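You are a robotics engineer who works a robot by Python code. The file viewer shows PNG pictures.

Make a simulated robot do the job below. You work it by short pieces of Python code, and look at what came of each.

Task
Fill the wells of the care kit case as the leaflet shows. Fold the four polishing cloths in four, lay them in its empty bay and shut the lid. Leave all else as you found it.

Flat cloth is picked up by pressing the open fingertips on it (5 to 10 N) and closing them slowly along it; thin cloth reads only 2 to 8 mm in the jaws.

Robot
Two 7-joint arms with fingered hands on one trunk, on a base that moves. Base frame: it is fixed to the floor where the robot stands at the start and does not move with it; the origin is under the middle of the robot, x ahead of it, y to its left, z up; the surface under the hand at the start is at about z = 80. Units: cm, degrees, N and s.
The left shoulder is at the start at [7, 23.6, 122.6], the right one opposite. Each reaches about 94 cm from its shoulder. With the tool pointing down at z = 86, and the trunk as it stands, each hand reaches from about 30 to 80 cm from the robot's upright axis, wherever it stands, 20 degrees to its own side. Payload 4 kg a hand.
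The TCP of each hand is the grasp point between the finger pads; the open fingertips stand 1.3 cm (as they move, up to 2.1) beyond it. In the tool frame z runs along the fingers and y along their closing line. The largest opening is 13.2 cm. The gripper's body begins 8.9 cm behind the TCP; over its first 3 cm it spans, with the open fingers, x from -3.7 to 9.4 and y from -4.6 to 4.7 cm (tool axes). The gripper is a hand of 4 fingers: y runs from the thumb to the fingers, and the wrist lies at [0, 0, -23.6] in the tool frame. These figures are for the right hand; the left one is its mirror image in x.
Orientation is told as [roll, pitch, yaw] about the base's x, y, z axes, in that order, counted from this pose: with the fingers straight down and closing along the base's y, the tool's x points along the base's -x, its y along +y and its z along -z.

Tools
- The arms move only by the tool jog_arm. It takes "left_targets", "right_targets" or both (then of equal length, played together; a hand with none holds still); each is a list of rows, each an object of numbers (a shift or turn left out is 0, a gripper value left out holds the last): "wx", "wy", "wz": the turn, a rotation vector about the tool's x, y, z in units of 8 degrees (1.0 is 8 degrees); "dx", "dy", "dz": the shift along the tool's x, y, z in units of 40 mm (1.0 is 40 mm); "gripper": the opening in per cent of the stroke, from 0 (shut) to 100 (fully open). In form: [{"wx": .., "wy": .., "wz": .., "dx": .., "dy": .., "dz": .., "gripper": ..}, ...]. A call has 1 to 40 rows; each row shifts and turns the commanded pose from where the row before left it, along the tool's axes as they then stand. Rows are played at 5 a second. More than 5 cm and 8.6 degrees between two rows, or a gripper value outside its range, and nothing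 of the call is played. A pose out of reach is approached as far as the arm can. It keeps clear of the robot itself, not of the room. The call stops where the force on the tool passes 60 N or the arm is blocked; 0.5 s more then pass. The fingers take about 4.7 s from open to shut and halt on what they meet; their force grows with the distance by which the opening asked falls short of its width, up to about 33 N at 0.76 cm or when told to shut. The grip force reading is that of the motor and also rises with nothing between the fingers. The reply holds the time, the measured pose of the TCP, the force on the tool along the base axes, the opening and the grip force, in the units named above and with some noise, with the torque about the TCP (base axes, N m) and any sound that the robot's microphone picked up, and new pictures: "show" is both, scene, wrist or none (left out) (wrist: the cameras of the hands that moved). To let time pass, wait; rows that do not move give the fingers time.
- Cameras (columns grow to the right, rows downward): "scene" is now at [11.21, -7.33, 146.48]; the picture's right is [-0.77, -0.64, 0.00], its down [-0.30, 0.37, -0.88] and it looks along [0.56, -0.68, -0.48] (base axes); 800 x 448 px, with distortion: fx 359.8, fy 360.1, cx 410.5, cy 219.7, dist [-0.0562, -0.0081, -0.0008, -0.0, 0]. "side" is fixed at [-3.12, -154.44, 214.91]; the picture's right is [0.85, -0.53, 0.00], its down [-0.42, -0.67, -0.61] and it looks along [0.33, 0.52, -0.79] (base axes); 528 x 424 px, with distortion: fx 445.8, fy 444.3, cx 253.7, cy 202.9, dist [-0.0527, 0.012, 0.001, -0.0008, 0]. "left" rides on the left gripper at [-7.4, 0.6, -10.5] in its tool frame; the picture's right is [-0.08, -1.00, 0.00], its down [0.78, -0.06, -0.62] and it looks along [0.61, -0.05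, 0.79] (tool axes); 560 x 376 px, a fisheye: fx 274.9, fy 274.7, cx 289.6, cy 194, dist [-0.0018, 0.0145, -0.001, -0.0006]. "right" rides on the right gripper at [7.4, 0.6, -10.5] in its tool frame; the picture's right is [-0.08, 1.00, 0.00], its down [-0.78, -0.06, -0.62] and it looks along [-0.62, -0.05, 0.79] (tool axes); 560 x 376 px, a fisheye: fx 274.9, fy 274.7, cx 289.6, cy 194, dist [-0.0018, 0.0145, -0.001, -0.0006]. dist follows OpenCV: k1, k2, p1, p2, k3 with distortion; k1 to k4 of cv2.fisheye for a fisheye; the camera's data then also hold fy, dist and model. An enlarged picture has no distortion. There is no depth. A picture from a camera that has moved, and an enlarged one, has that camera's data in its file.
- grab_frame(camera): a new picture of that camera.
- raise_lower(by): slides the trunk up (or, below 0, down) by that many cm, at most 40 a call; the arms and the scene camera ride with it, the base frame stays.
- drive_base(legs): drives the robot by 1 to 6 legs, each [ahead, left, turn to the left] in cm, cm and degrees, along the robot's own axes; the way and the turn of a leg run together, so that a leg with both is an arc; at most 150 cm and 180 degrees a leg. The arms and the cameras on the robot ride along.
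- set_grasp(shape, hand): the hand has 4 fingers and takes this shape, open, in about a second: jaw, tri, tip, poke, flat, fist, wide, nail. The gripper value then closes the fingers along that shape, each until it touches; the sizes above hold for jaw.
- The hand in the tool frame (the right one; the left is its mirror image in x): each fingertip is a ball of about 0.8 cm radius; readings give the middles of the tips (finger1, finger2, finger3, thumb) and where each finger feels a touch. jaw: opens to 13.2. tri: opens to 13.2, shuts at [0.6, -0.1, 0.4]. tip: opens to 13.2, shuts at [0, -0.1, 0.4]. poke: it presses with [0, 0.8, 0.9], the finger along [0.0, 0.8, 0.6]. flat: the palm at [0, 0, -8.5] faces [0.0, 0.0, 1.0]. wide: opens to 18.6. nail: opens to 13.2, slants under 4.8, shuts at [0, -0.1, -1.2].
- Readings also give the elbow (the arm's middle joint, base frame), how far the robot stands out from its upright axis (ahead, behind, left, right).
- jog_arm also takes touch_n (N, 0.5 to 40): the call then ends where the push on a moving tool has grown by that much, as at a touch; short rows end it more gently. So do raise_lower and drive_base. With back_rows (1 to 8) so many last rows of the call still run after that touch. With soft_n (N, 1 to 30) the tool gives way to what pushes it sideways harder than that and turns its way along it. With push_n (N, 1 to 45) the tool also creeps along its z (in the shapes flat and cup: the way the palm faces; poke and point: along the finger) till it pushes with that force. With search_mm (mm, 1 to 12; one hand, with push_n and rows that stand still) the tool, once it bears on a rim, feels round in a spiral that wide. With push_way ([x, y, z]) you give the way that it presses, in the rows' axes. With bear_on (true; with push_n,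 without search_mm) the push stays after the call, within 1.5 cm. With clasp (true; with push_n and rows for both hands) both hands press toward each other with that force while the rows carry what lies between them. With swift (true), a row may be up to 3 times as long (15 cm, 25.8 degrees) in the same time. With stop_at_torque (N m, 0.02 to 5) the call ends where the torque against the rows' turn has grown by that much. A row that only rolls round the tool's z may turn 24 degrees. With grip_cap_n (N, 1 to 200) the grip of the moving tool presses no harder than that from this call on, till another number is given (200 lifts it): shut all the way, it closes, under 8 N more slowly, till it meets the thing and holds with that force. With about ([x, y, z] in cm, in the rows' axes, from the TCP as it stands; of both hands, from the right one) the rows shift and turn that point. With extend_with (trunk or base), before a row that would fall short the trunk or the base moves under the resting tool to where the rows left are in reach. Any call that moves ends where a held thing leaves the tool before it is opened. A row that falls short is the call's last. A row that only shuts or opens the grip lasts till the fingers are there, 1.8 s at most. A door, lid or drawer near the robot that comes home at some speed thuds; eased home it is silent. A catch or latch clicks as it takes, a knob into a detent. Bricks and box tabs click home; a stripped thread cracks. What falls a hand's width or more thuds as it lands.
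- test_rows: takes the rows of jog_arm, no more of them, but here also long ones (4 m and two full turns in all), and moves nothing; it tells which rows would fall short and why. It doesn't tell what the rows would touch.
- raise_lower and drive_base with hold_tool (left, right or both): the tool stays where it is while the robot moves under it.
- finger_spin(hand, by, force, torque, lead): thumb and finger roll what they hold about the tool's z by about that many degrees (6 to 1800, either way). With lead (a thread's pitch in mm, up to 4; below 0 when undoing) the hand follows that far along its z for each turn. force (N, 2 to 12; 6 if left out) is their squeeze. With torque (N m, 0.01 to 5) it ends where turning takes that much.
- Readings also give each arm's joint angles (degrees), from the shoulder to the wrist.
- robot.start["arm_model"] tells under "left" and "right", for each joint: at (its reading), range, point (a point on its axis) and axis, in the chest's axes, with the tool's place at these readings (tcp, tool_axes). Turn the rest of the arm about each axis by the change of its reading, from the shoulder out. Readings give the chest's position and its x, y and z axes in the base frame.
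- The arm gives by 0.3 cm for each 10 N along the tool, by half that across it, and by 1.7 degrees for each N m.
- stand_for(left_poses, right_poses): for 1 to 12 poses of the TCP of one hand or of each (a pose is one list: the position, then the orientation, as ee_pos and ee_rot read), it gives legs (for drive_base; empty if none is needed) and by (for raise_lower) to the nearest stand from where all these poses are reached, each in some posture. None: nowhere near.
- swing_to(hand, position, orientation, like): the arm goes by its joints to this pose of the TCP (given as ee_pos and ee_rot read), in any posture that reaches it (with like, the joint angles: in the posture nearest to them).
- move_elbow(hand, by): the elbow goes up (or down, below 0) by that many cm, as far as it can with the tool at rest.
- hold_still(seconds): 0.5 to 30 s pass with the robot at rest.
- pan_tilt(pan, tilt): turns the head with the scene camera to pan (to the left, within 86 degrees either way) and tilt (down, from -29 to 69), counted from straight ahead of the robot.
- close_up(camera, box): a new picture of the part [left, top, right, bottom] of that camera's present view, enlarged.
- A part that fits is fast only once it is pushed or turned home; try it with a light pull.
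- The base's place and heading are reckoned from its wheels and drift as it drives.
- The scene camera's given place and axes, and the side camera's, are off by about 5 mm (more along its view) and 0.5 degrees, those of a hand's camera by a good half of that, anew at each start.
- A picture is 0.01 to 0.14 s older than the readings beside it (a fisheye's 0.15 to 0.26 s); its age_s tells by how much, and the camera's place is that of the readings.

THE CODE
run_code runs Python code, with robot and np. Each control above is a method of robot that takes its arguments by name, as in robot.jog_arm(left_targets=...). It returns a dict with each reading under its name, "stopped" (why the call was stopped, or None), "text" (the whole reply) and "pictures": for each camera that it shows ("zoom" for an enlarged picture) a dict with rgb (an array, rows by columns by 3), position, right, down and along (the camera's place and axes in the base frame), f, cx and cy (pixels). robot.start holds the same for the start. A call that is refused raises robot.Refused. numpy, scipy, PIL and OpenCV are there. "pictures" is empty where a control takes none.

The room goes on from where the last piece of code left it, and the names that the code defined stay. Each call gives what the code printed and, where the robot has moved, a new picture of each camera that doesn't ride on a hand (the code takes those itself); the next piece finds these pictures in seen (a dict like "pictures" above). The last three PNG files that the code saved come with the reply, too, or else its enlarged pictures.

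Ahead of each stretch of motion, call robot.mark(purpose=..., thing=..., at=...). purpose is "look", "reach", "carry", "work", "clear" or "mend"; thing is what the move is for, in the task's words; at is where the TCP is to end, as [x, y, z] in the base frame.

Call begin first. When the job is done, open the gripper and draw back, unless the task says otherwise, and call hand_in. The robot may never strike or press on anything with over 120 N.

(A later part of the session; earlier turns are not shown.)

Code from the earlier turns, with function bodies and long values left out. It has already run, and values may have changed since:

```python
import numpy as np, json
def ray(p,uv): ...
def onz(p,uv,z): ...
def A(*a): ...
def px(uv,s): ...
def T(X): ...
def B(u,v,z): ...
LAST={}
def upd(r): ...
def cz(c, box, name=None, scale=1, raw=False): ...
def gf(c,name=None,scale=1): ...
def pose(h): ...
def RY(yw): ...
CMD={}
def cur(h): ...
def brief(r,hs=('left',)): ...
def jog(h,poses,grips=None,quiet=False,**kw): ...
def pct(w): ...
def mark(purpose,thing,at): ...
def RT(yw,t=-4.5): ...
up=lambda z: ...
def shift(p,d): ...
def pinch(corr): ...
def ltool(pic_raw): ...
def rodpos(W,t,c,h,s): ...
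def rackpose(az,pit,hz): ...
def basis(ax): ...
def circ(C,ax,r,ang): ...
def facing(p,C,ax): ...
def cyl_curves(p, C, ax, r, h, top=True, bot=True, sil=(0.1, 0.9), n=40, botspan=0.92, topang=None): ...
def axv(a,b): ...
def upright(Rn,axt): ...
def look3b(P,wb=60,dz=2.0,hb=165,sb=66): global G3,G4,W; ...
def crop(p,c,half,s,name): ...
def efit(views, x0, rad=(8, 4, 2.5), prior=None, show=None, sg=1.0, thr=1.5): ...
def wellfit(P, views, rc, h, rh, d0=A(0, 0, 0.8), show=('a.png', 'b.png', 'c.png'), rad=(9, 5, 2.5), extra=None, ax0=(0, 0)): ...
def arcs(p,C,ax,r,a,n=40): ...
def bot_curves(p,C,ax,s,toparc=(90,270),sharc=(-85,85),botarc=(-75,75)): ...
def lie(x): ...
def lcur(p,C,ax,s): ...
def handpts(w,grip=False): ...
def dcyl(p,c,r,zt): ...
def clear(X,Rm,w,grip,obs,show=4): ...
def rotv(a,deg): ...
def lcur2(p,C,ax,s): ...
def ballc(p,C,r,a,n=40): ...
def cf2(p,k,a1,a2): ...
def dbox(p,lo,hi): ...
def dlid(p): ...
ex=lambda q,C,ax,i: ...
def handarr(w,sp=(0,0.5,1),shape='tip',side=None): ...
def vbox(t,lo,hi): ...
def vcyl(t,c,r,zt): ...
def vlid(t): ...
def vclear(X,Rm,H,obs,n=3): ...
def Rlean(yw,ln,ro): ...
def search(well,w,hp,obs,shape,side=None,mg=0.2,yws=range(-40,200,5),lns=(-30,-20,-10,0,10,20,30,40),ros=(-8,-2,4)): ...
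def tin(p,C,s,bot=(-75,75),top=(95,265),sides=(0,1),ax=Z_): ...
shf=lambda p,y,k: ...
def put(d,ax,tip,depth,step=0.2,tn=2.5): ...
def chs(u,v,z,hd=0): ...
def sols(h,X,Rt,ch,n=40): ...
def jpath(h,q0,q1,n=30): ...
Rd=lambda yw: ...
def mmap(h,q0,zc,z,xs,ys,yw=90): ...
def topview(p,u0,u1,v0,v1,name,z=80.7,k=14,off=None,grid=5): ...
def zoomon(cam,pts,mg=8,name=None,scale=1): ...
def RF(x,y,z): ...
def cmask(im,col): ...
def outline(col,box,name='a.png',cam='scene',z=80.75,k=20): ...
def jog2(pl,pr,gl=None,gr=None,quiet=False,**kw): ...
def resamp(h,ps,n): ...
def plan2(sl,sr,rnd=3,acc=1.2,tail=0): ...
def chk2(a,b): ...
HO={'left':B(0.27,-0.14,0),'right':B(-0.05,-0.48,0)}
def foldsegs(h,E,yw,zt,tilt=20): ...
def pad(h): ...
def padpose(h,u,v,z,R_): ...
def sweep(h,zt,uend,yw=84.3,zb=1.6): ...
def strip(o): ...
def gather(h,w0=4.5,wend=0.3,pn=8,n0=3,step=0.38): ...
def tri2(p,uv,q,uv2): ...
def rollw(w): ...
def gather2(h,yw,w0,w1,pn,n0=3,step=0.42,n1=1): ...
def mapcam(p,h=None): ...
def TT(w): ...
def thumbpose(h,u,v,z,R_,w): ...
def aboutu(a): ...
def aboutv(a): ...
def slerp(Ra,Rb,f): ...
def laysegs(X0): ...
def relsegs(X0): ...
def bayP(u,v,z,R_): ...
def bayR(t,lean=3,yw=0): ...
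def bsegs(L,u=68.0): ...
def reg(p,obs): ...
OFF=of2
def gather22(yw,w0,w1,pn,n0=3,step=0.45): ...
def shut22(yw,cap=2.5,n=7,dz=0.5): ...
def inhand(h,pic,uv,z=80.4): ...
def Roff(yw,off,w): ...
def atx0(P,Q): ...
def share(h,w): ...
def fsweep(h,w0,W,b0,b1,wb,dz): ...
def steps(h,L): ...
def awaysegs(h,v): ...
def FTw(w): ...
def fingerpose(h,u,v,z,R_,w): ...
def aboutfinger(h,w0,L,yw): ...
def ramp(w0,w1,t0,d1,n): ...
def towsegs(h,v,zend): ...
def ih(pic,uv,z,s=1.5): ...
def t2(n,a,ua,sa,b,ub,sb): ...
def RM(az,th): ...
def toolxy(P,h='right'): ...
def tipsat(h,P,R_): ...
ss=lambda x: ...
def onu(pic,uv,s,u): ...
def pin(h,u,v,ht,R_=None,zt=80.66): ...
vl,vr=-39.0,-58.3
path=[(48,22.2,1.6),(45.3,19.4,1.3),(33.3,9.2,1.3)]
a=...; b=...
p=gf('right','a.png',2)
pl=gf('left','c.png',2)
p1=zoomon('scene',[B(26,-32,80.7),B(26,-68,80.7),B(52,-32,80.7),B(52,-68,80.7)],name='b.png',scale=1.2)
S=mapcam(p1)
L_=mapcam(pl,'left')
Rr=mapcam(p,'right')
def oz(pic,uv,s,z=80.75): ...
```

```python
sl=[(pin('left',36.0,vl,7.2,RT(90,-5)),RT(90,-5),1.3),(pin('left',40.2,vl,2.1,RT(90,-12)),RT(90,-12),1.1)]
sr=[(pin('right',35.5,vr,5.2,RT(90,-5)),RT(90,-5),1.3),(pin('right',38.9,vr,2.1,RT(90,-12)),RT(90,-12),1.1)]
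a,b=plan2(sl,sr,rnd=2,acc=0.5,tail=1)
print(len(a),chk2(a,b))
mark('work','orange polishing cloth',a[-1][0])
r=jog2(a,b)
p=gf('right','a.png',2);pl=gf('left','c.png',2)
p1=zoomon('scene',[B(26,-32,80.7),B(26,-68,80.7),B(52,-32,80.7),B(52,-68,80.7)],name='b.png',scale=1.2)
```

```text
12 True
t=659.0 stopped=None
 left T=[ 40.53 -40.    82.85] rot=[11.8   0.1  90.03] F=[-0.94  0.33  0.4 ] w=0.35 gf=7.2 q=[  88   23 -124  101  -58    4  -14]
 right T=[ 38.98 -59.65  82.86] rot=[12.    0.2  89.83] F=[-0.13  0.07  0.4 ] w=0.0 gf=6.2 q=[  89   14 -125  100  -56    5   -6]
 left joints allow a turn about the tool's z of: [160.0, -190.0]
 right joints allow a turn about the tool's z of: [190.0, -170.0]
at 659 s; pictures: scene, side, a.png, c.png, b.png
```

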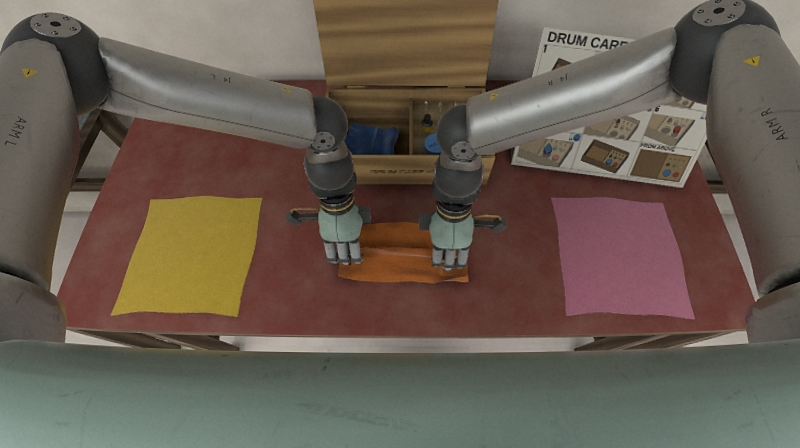

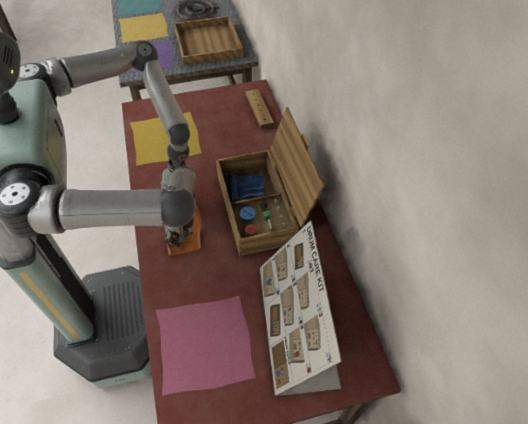

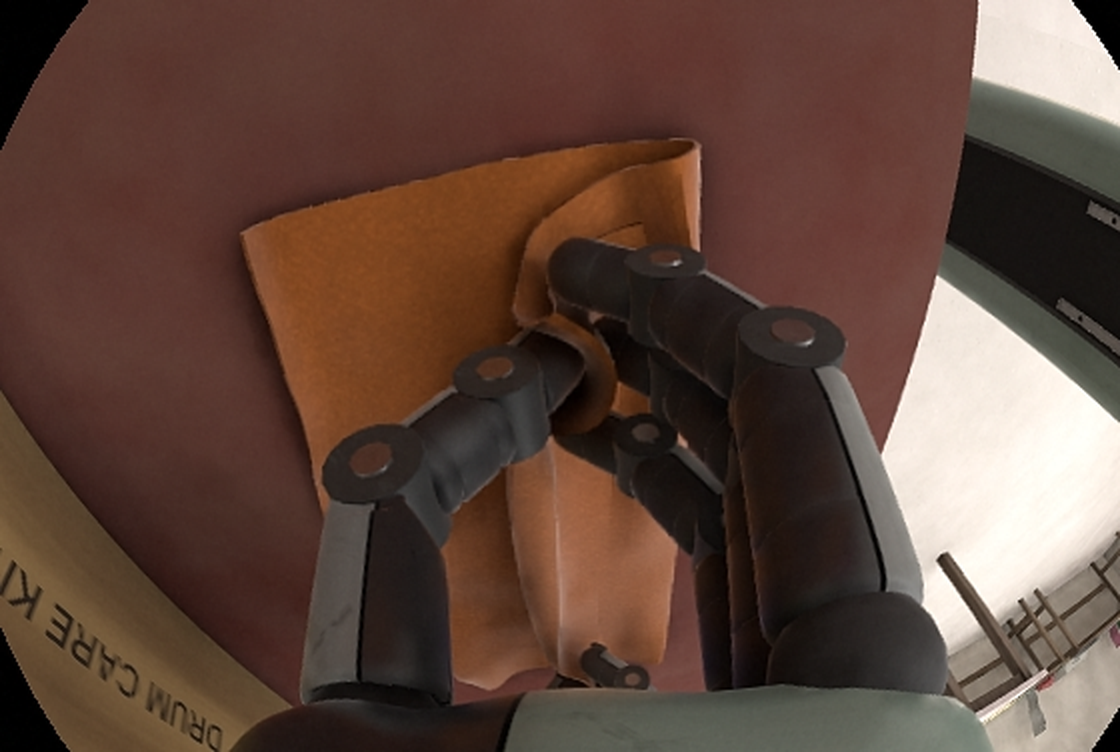

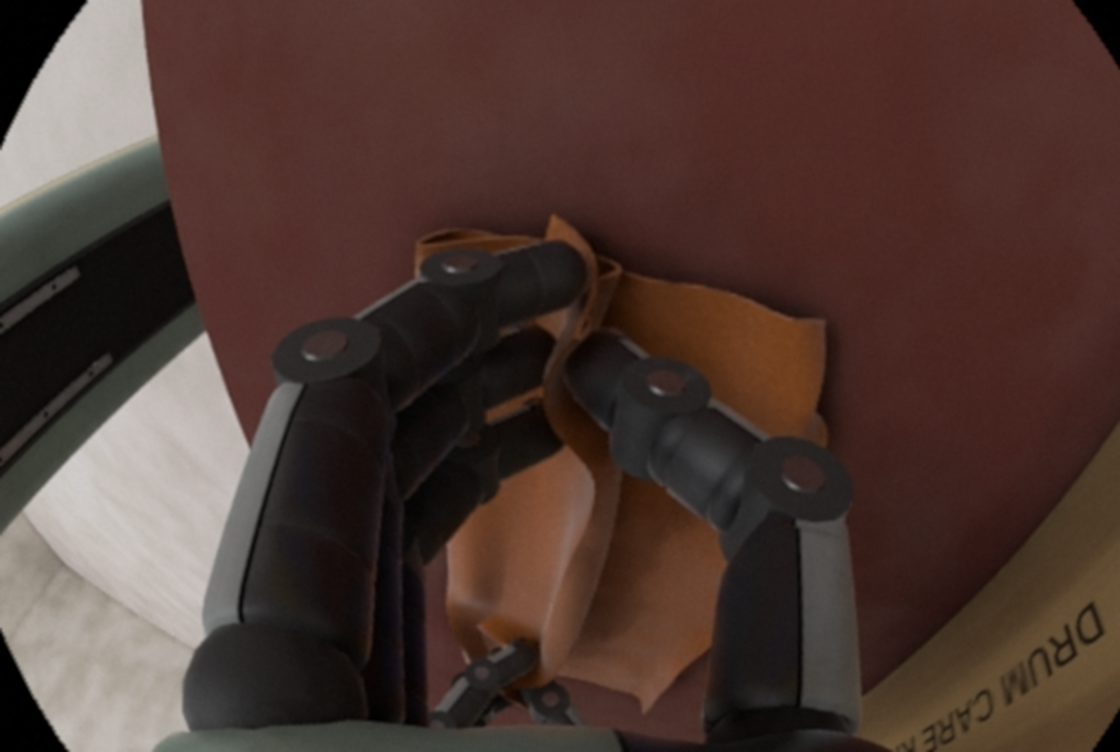

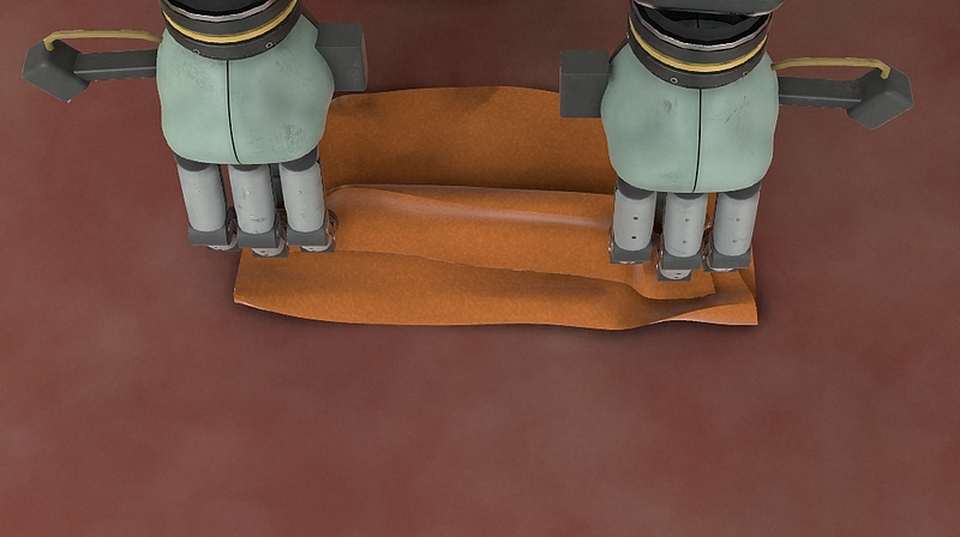

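```python
S=mapcam(p1);L_=mapcam(pl,'left');Rr=mapcam(p,'right')
print('FL',oz(L_,(826,320),2),'fold L',oz(L_,(416,245),2,81.1))
print('FR',oz(Rr,(241,233),2),'fold R',oz(Rr,(699,143),2,81.1))
print('fold',[oz(S,uv,1.2,81.2).tolist() for uv in((234,300),(330,323),(480,325),(610,329),(757,324))])
print('far',oz(S,(480,86),1.2),'hem edge',[oz(S,uv,1.2,81.5).tolist() for uv in((340,250),(480,267),(630,284),(715,293))])
print('apex',[oz(S,uv,1.2,83).tolist() for uv in((345,186),(480,188),(610,195))])
```

```text
FL [ 46.56 -37.6   80.75] fold L [ 35.52 -37.32  81.1 ]
FR [ 46.79 -62.83  80.75] fold R [ 35.06 -62.95  81.1 ]
fold [[36.11, -36.51, 81.2], [34.88, -41.48, 81.2], [34.76, -49.07, 81.2], [34.54, -55.63, 81.2], [34.79, -63.06, 81.2]]
far [ 48.61 -48.88  80.75] hem edge [[38.69, -41.8, 81.5], [37.75, -49.04, 81.5], [36.82, -56.7, 81.5], [36.33, -61.0, 81.5]]
apex [[41.63, -42.06, 83.0], [41.5, -49.03, 83.0], [41.1, -55.73, 83.0]]
at 659 s; pictures: none, as the robot has not moved
```

```python
fd=B(1,0,0)
sl=sweep('left',80.3,47.2,yw=90);sr=sweep('right',80.3,47.6,yw=90)
a,b=plan2(sl,sr,rnd=0.8,acc=0.8)
a=[cur('left')]*3+a;b=[cur('right')]*3+b
print(len(a),chk2(a,b))
mark('work','orange polishing cloth',a[-1][0])
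r=jog2(a,b,[pct(2.5)]+[None]*(len(a)-1),grip_cap_n=200)
p=gf('right','a.png',2);pl=gf('left','c.png',2)
p1=zoomon('scene',[B(26,-32,80.7),B(26,-68,80.7),B(52,-32,80.7),B(52,-68,80.7)],name='b.png',scale=1.2)
```

```text
25 True
t=664.9 stopped=None
 left T=[ 49.64 -40.04  89.56] rot=[-8.1   0.   90.03] F=[-0.48 -0.15  0.3 ] w=2.43 gf=0.0 q=[  94   27 -118  106  -62  -12  -12]
 right T=[ 49.79 -59.65  89.71] rot=[-8.2   0.   89.73] F=[-0.69  0.2   0.1 ] w=2.43 gf=0.0 q=[  96   17 -120  103  -60   -9   -6]
 left joints allow a turn about the tool's z of: [170.0, -190.0]
 right joints allow a turn about the tool's z of: [180.0, -180.0]
at 665 s; pictures: scene, side, a.png, c.png, b.png
```

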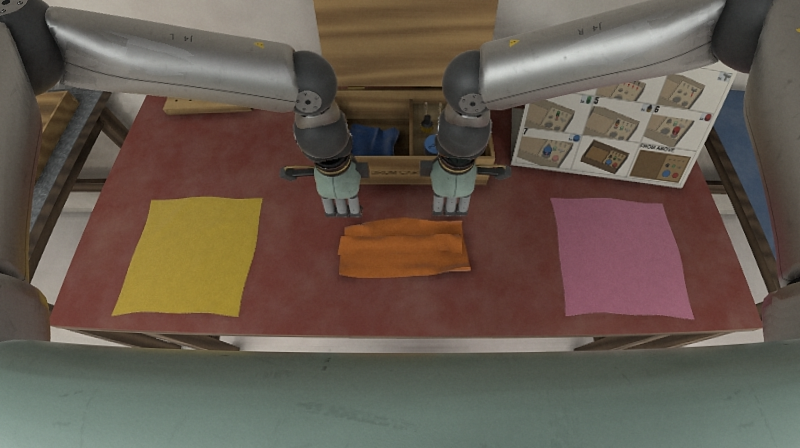

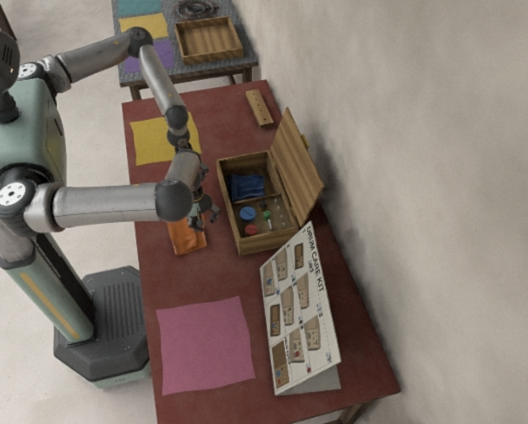

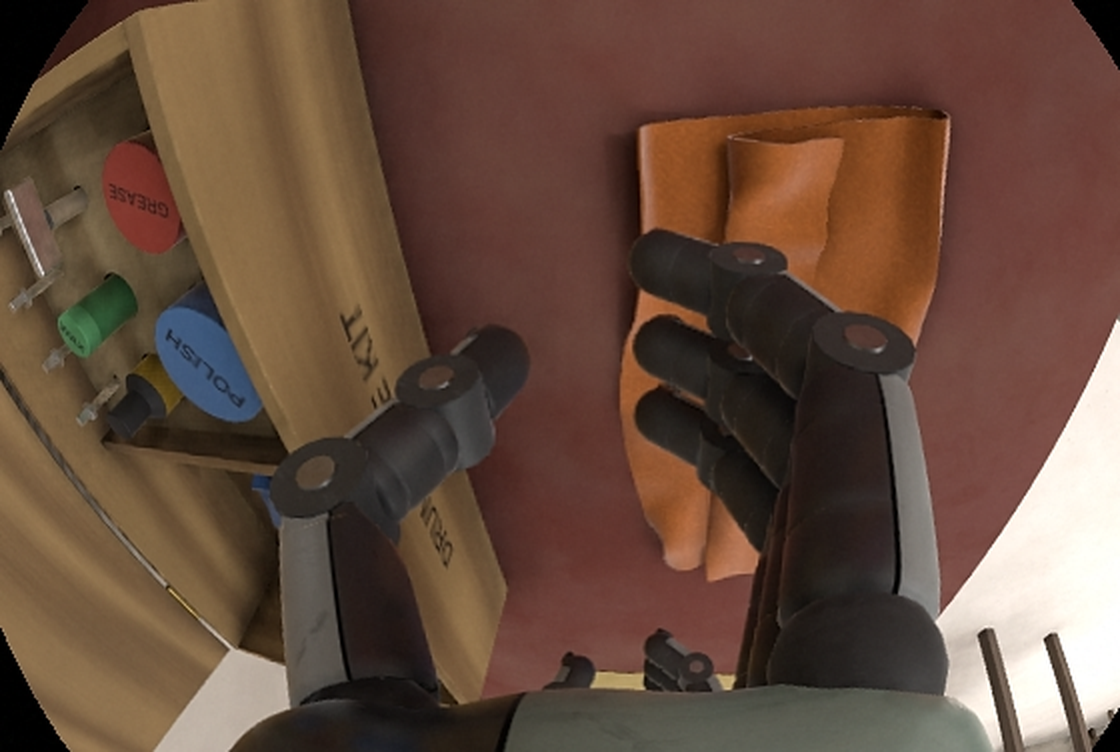

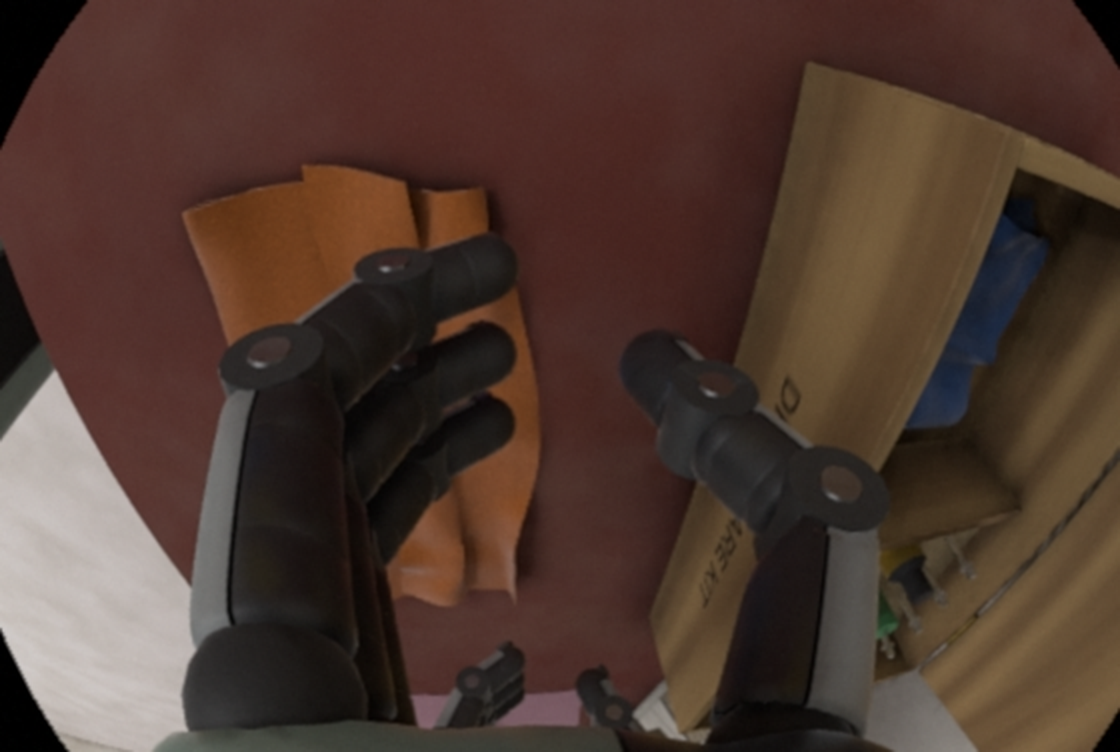

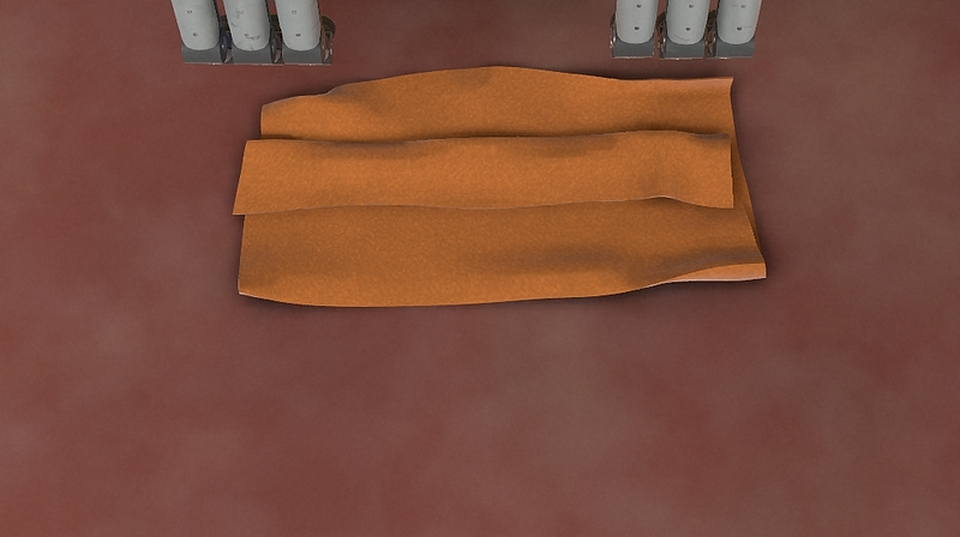

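```python
S=mapcam(p1)
print('fold',[oz(S,uv,1.2,81.2).tolist() for uv in((238,292),(330,305),(480,303),(610,295),(680,283),(765,277))])
print('hem edge',[oz(S,uv,1.2,81.1).tolist() for uv in((233,214),(330,208),(480,208),(610,200),(665,197),(733,208))])
print('apex',[oz(S,uv,1.2,81.4).tolist() for uv in((246,141),(330,141),(480,137),(610,133),(665,131),(730,134))])
print('far',[oz(S,uv,1.2).tolist() for uv in((262,104),(330,90),(480,67),(610,76),(733,78))])
p2=zoomon('side',[B(34,-50,80.7),B(34,-66,80.7),B(51,-50,80.7),B(51,-66,80.7)],name='c.png',scale=1.5)
```

```text
fold [[36.52, -36.68, 81.2], [35.82, -41.43, 81.2], [35.91, -49.06, 81.2], [36.32, -55.7, 81.2], [36.96, -59.31, 81.2], [37.28, -63.7, 81.2]]
hem edge [[40.86, -36.0, 81.1], [41.19, -41.08, 81.1], [41.17, -49.0, 81.1], [41.61, -55.86, 81.1], [41.78, -58.78, 81.1], [41.15, -62.33, 81.1]]
apex [[44.96, -36.37, 81.4], [44.95, -40.89, 81.4], [45.17, -48.95, 81.4], [45.39, -55.96, 81.4], [45.51, -58.93, 81.4], [45.32, -62.42, 81.4]]
far [[47.51, -36.91, 80.75], [48.37, -40.6, 80.75], [49.8, -48.88, 80.75], [49.21, -56.11, 80.75], [49.07, -62.93, 80.75]]
at 665 s; pictures: c.png
```

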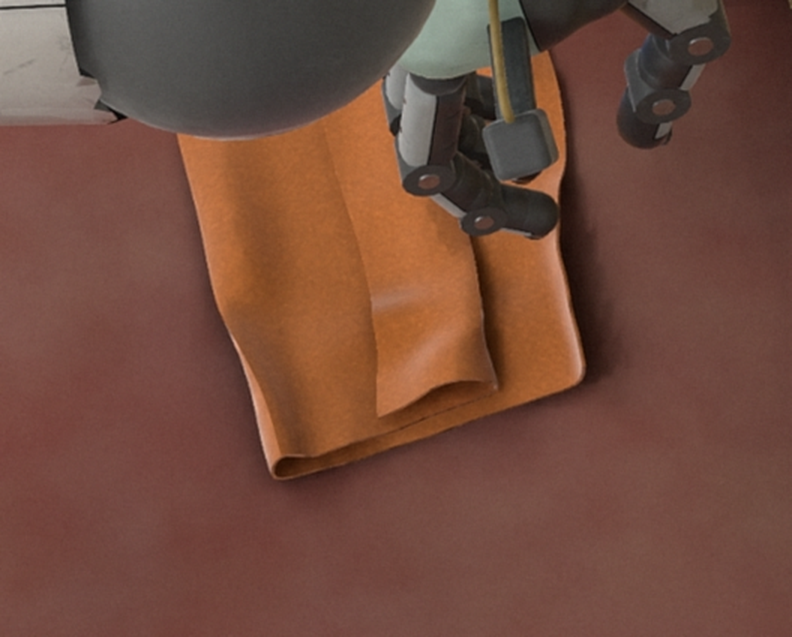

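```python
w0=1.6
lev={'left':0.0,'right':-0.5}
def rsp(h,w): return RT(90,lev[h]+np.degrees(np.arctan(0.12/(w+1.75))))
GL=thumbpose('left',42.3,-41.0,81.55,rsp('left',w0),w0);GR=thumbpose('right',42.8,-58.3,81.55,rsp('right',w0),w0)
a,b=plan2([(GL+up(3),rsp('left',w0),2.0),(GL,rsp('left',w0),0.9)],[(GR+up(3),rsp('right',w0),2.0),(GR,rsp('right',w0),0.9)],rnd=2,acc=0.8,tail=0)
print(len(a),chk2(a,b))
mark('mend','orange polishing cloth',GL)
r=jog2(a,b,[pct(w0)]+[None]*(len(a)-1))
print(LAST['left_fingertips'],LAST['right_fingertips'])
p=gf('right','a.png',2);pl=gf('left','c.png',2)
```

```text
11 True
t=667.6 stopped=None
 left T=[ 40.75 -42.01  81.83] rot=[-1.8  -0.1  89.93] F=[-0.85  0.36  0.9 ] w=1.63 gf=0.1 q=[  84   23 -122  108  -58  -17   -7]
 right T=[ 40.97 -59.67  81.85] rot=[-1.8   0.1  89.73] F=[0.  0.  0.1] w=1.63 gf=0.1 q=[  86   16 -124  105  -57  -14   -3]
 left joints allow a turn about the tool's z of: [170.0, -190.0]
 right joints allow a turn about the tool's z of: [180.0, -180.0]
[[-2.28, 1.58, 0.54], [0.01, 1.61, 0.51], [2.24, 1.59, 0.47], [-0.01, -1.7, 0.36]] [[2.28, 1.65, 0.44], [0.02, 1.66, 0.52], [-2.24, 1.59, 0.46], [-0.02, -1.67, 0.25]]
at 668 s; pictures: scene, side, a.png, c.png
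```

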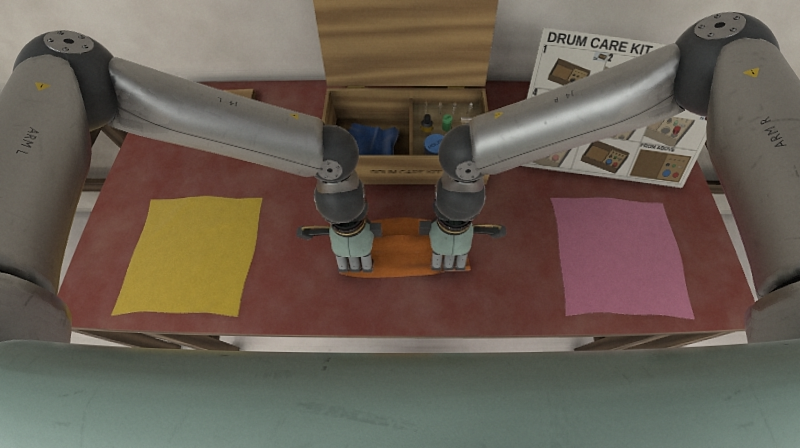

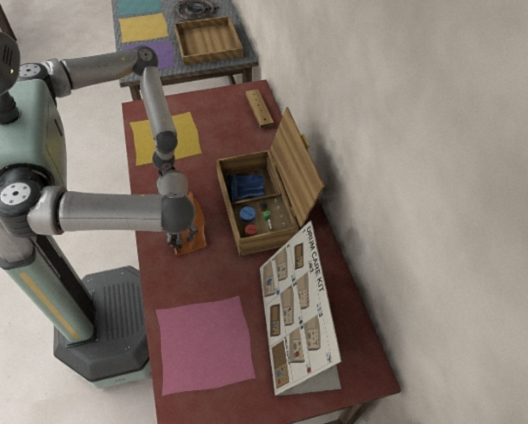

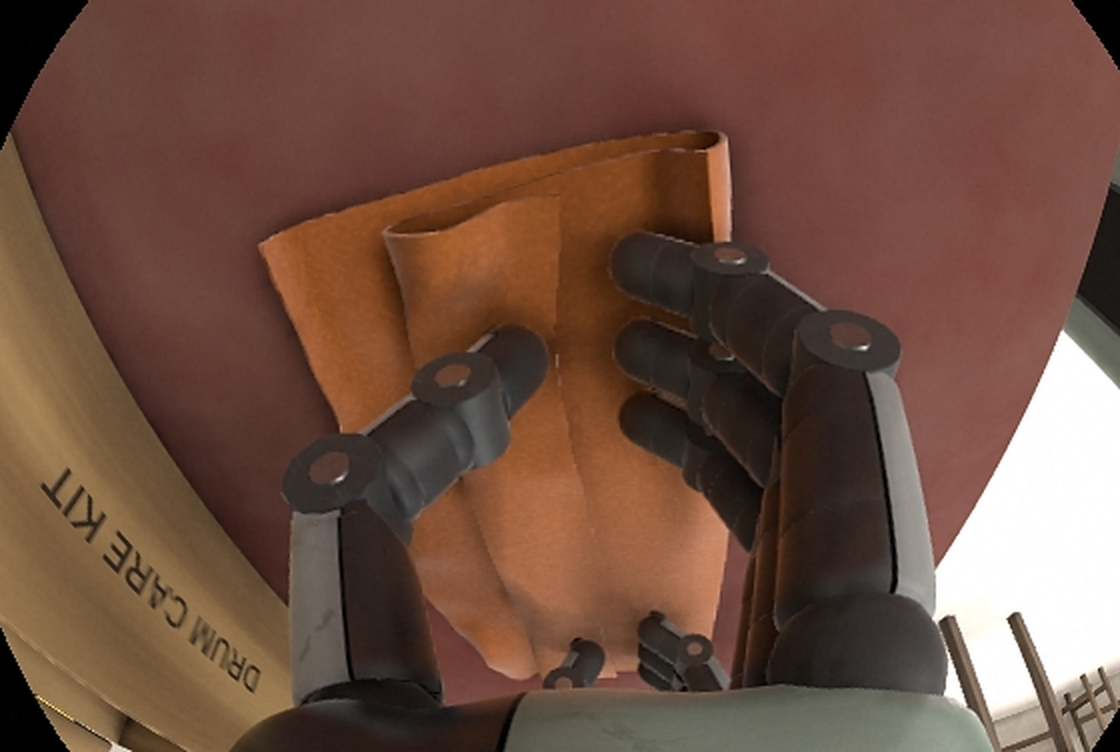

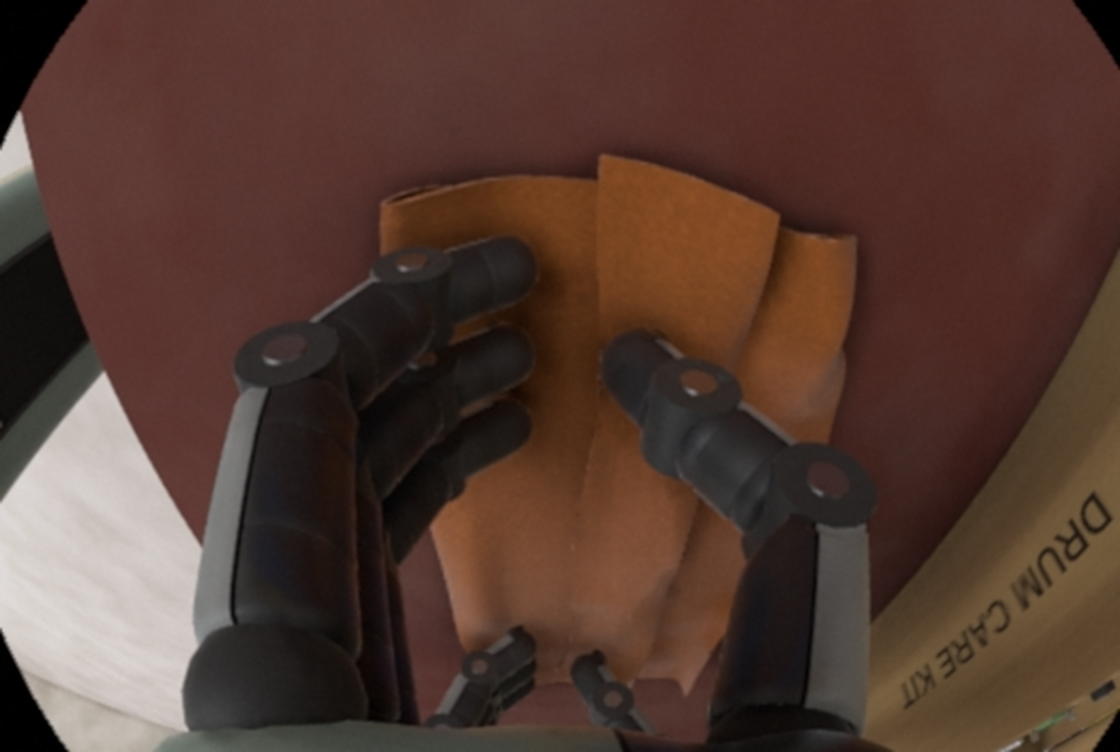

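```python
def spread(hs,w0,w1,n0=3,pn=4,step=0.45,yw=90,dh=0.12):
    n=int(np.ceil((w1-w0)/step));W=list(np.linspace(w0,w1,n+1)[1:]);o={}
    for h in hs:
        X,_=pose(h);CMD.pop(h,None);ey=RY(yw)[:,1];rr=lambda w:RT(yw,lev[h]+np.degrees(np.arctan(dh/(w+1.75))))
        o[h]=[(X,rr(w0))]*n0+[(X-ey*(w-w0)/2,rr(w)) for w in W]
    g=[None]*n0+[pct(w) for w in W]
    r=jog2(o['left'],o['right'],g,push_n=pn) if len(hs)==2 else jog(hs[0],o[hs[0]],g,push_n=pn)
    for h in hs: print(r[h+'_fingertips'],r.get(h+'_touch'))
    return r
mark('work','orange polishing cloth',pose('left')[0]+B(3.5,0,0))
r=spread(('left','right'),1.6,5.6)
p=gf('right','a.png',2);pl=gf('left','c.png',2)
```

```text
t=670.5 stopped=None
 left T=[ 42.72 -42.04  81.84] rot=[-1.1   0.   89.93] F=[-0.13  0.07  2.9 ] w=6.05 gf=9.5 q=[  85   22 -121  104  -58  -14  -10]
 right T=[ 42.94 -59.64  81.67] rot=[-0.3   0.1  90.23] F=[-1.2   0.46  2.9 ] w=4.74 gf=18.7 q=[  86   16 -124  101  -56  -10   -7]
 left joints allow a turn about the tool's z of: [170.0, -190.0]
 right joints allow a turn about the tool's z of: [190.0, -170.0]
[[-2.24, 4.07, 0.57], [-0.04, 3.71, 0.52], [2.31, 3.59, 0.53], [0.03, -3.99, 0.31]] None
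[[2.33, 3.11, 0.58], [0.07, 2.99, 0.4], [-2.31, 3.22, 0.6], [0.0, -3.13, 0.18]] None
at 671 s; pictures: scene, side, a.png, c.png
```

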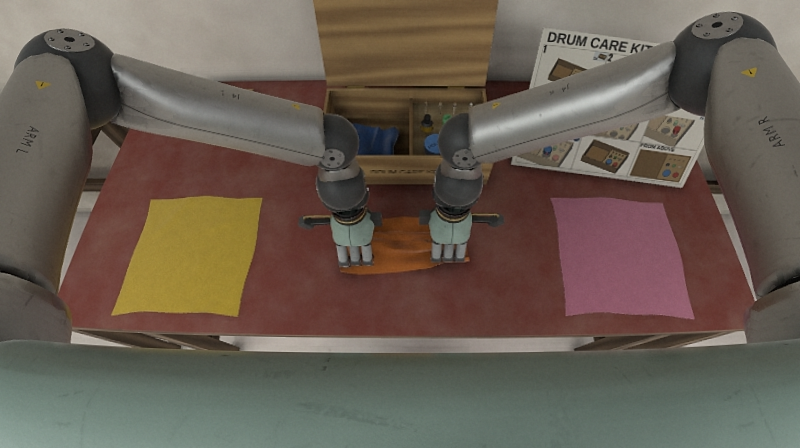

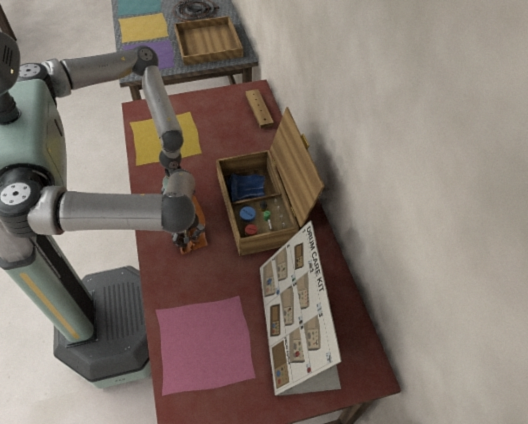

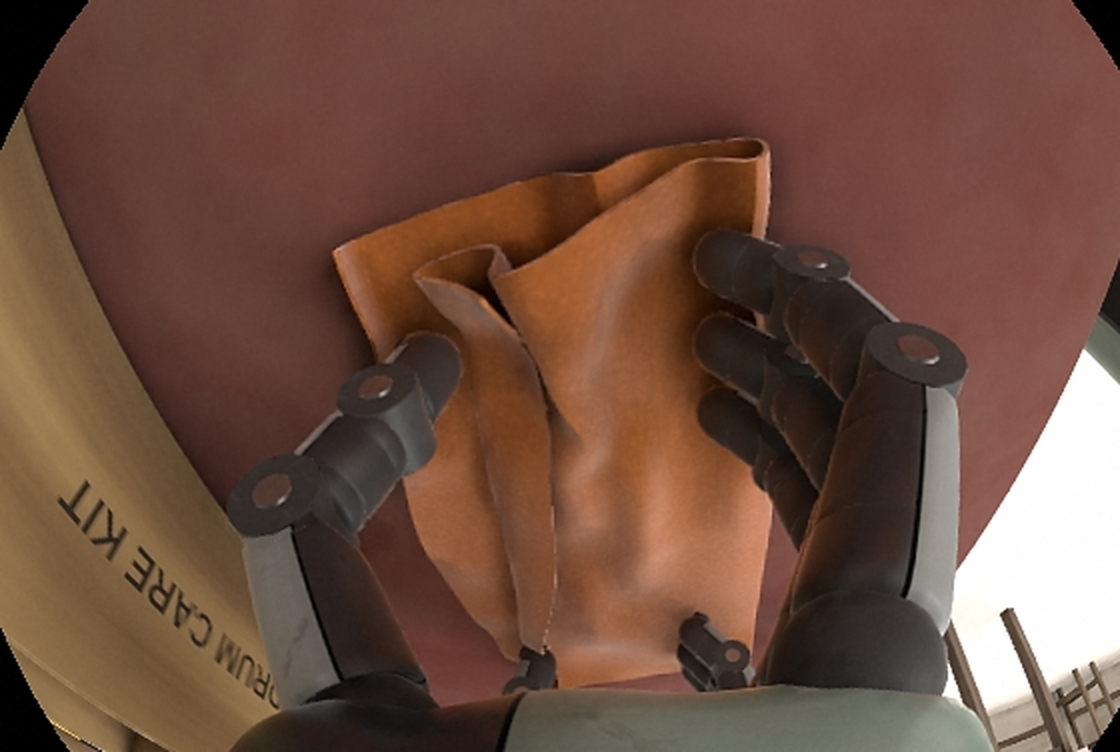

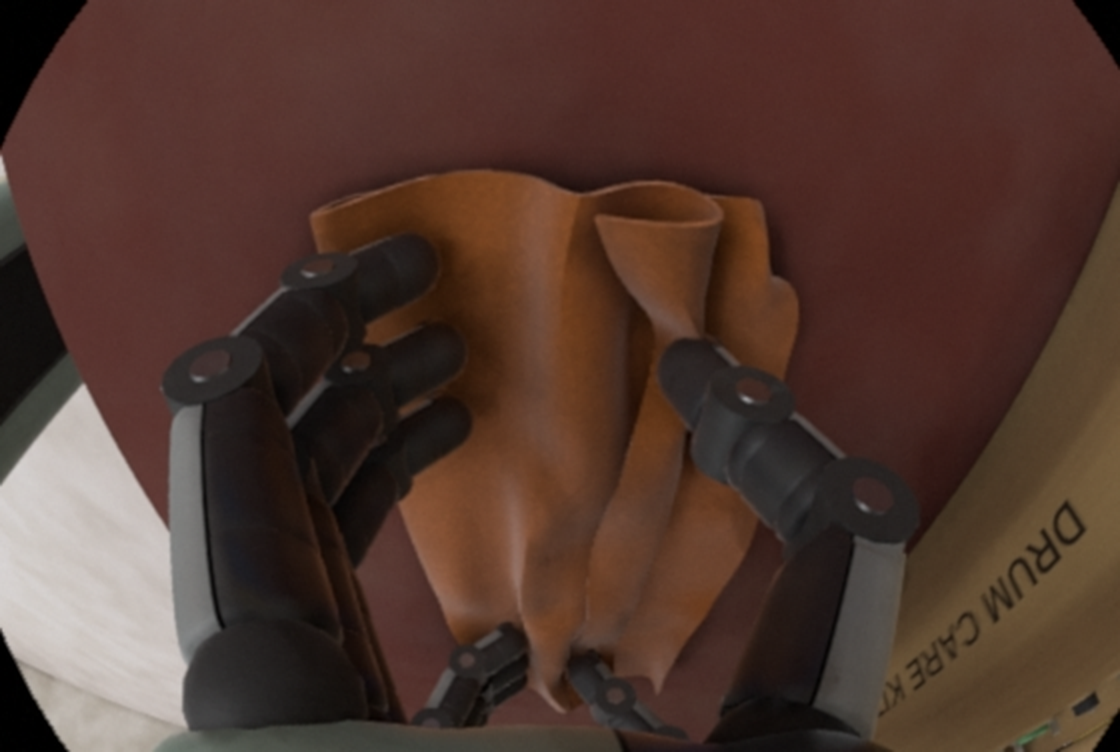

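```python
pz=cz('right',[150,55,400,305],'a.png',1.5)
plz=cz('left',[150,70,410,330],'b.png',1.5)
p1=zoomon('scene',[B(32,-33,80.7),B(32,-67,80.7),B(52,-33,80.7),B(52,-67,80.7)],name='c.png',scale=1.2)
```

```text
at 672 s; pictures: a.png, b.png, c.png
```

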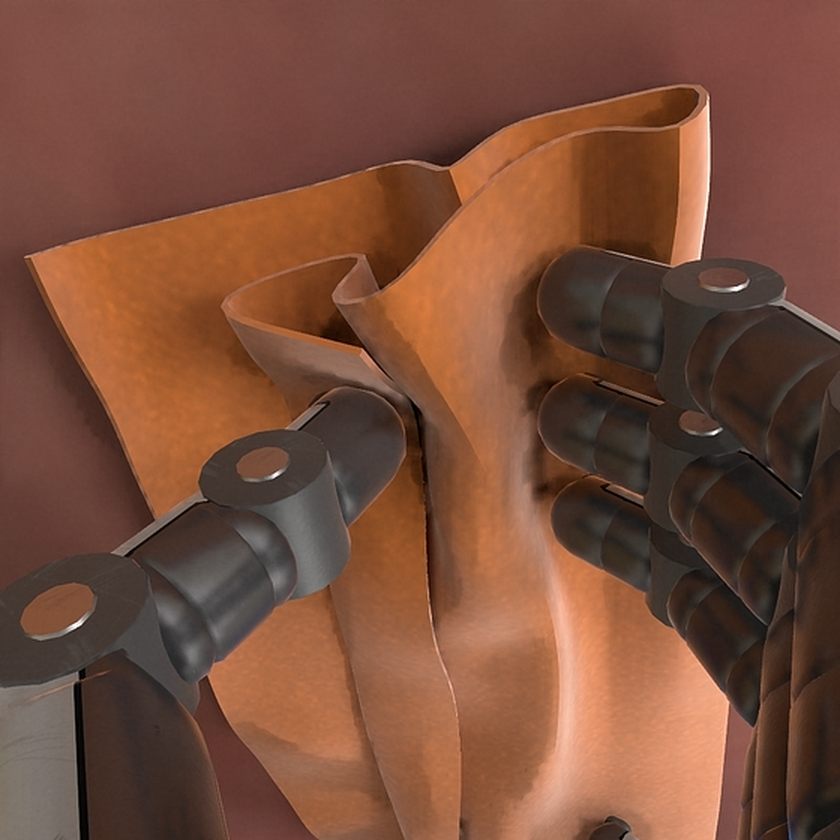

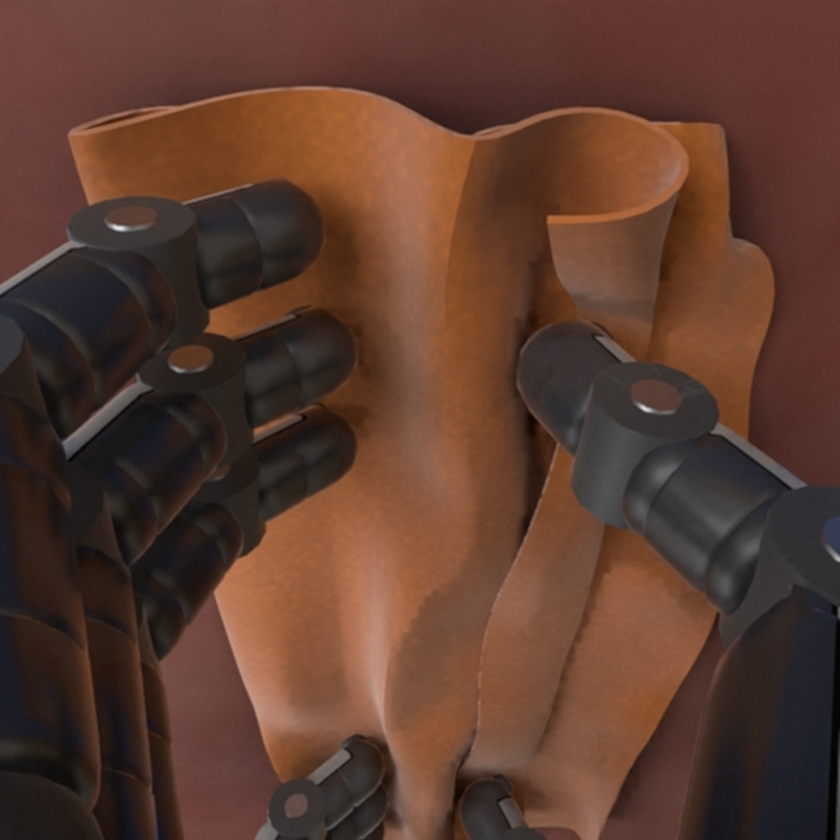

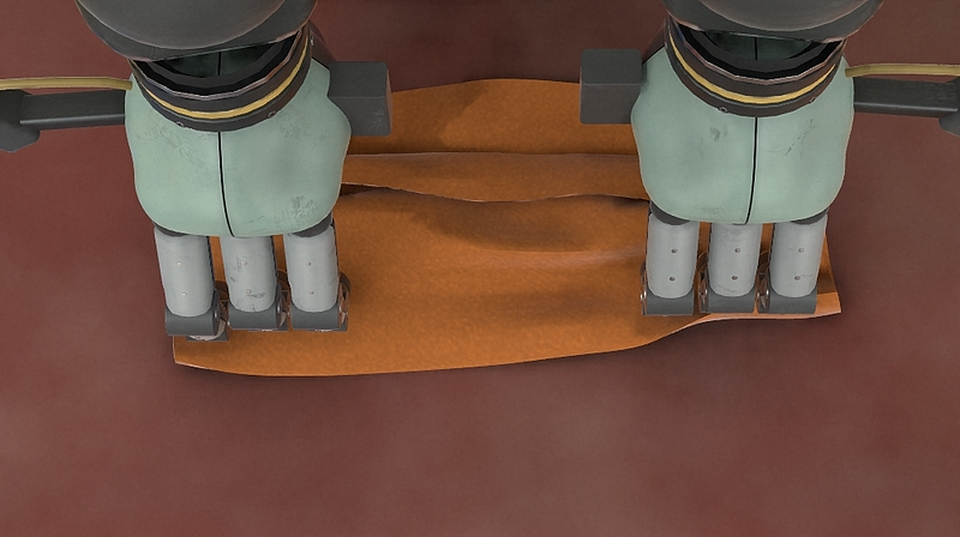

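```python
r=upd(robot.hold_still(seconds=0.5));brief(r,('left','right'))
for h in('left','right'): print(r[h+'_fingertips'],r.get(h+'_touch'),r[h+'_torque'])
p=gf('right','a.png',2);pl=gf('left','c.png',2)
```

```text
t=672.3 stopped=None
 left T=[ 42.7  -42.03  81.84] rot=[-1.1   0.   89.93] F=[-1.33  0.21  2.7 ] w=3.23 gf=0.7 q=[  85   22 -121  104  -58  -14  -10]
 right T=[ 42.99 -59.63  81.67] rot=[-0.5   0.1  90.23] F=[-0.85  0.04  3.3 ] w=2.75 gf=1.0 q=[  86   16 -124  101  -56  -10   -7]
[[-2.32, 2.85, 0.49], [-0.03, 2.29, 0.48], [2.28, 2.34, 0.45], [0.02, -2.32, 0.31]] None [0.06, -0.06, 0.0]
[[2.23, 1.94, 0.43], [-0.03, 1.75, 0.5], [-2.21, 2.01, 0.45], [-0.03, -2.41, 0.28]] None [-0.01, 0.0, 0.0]
at 672 s; pictures: scene, side, a.png, c.png
```

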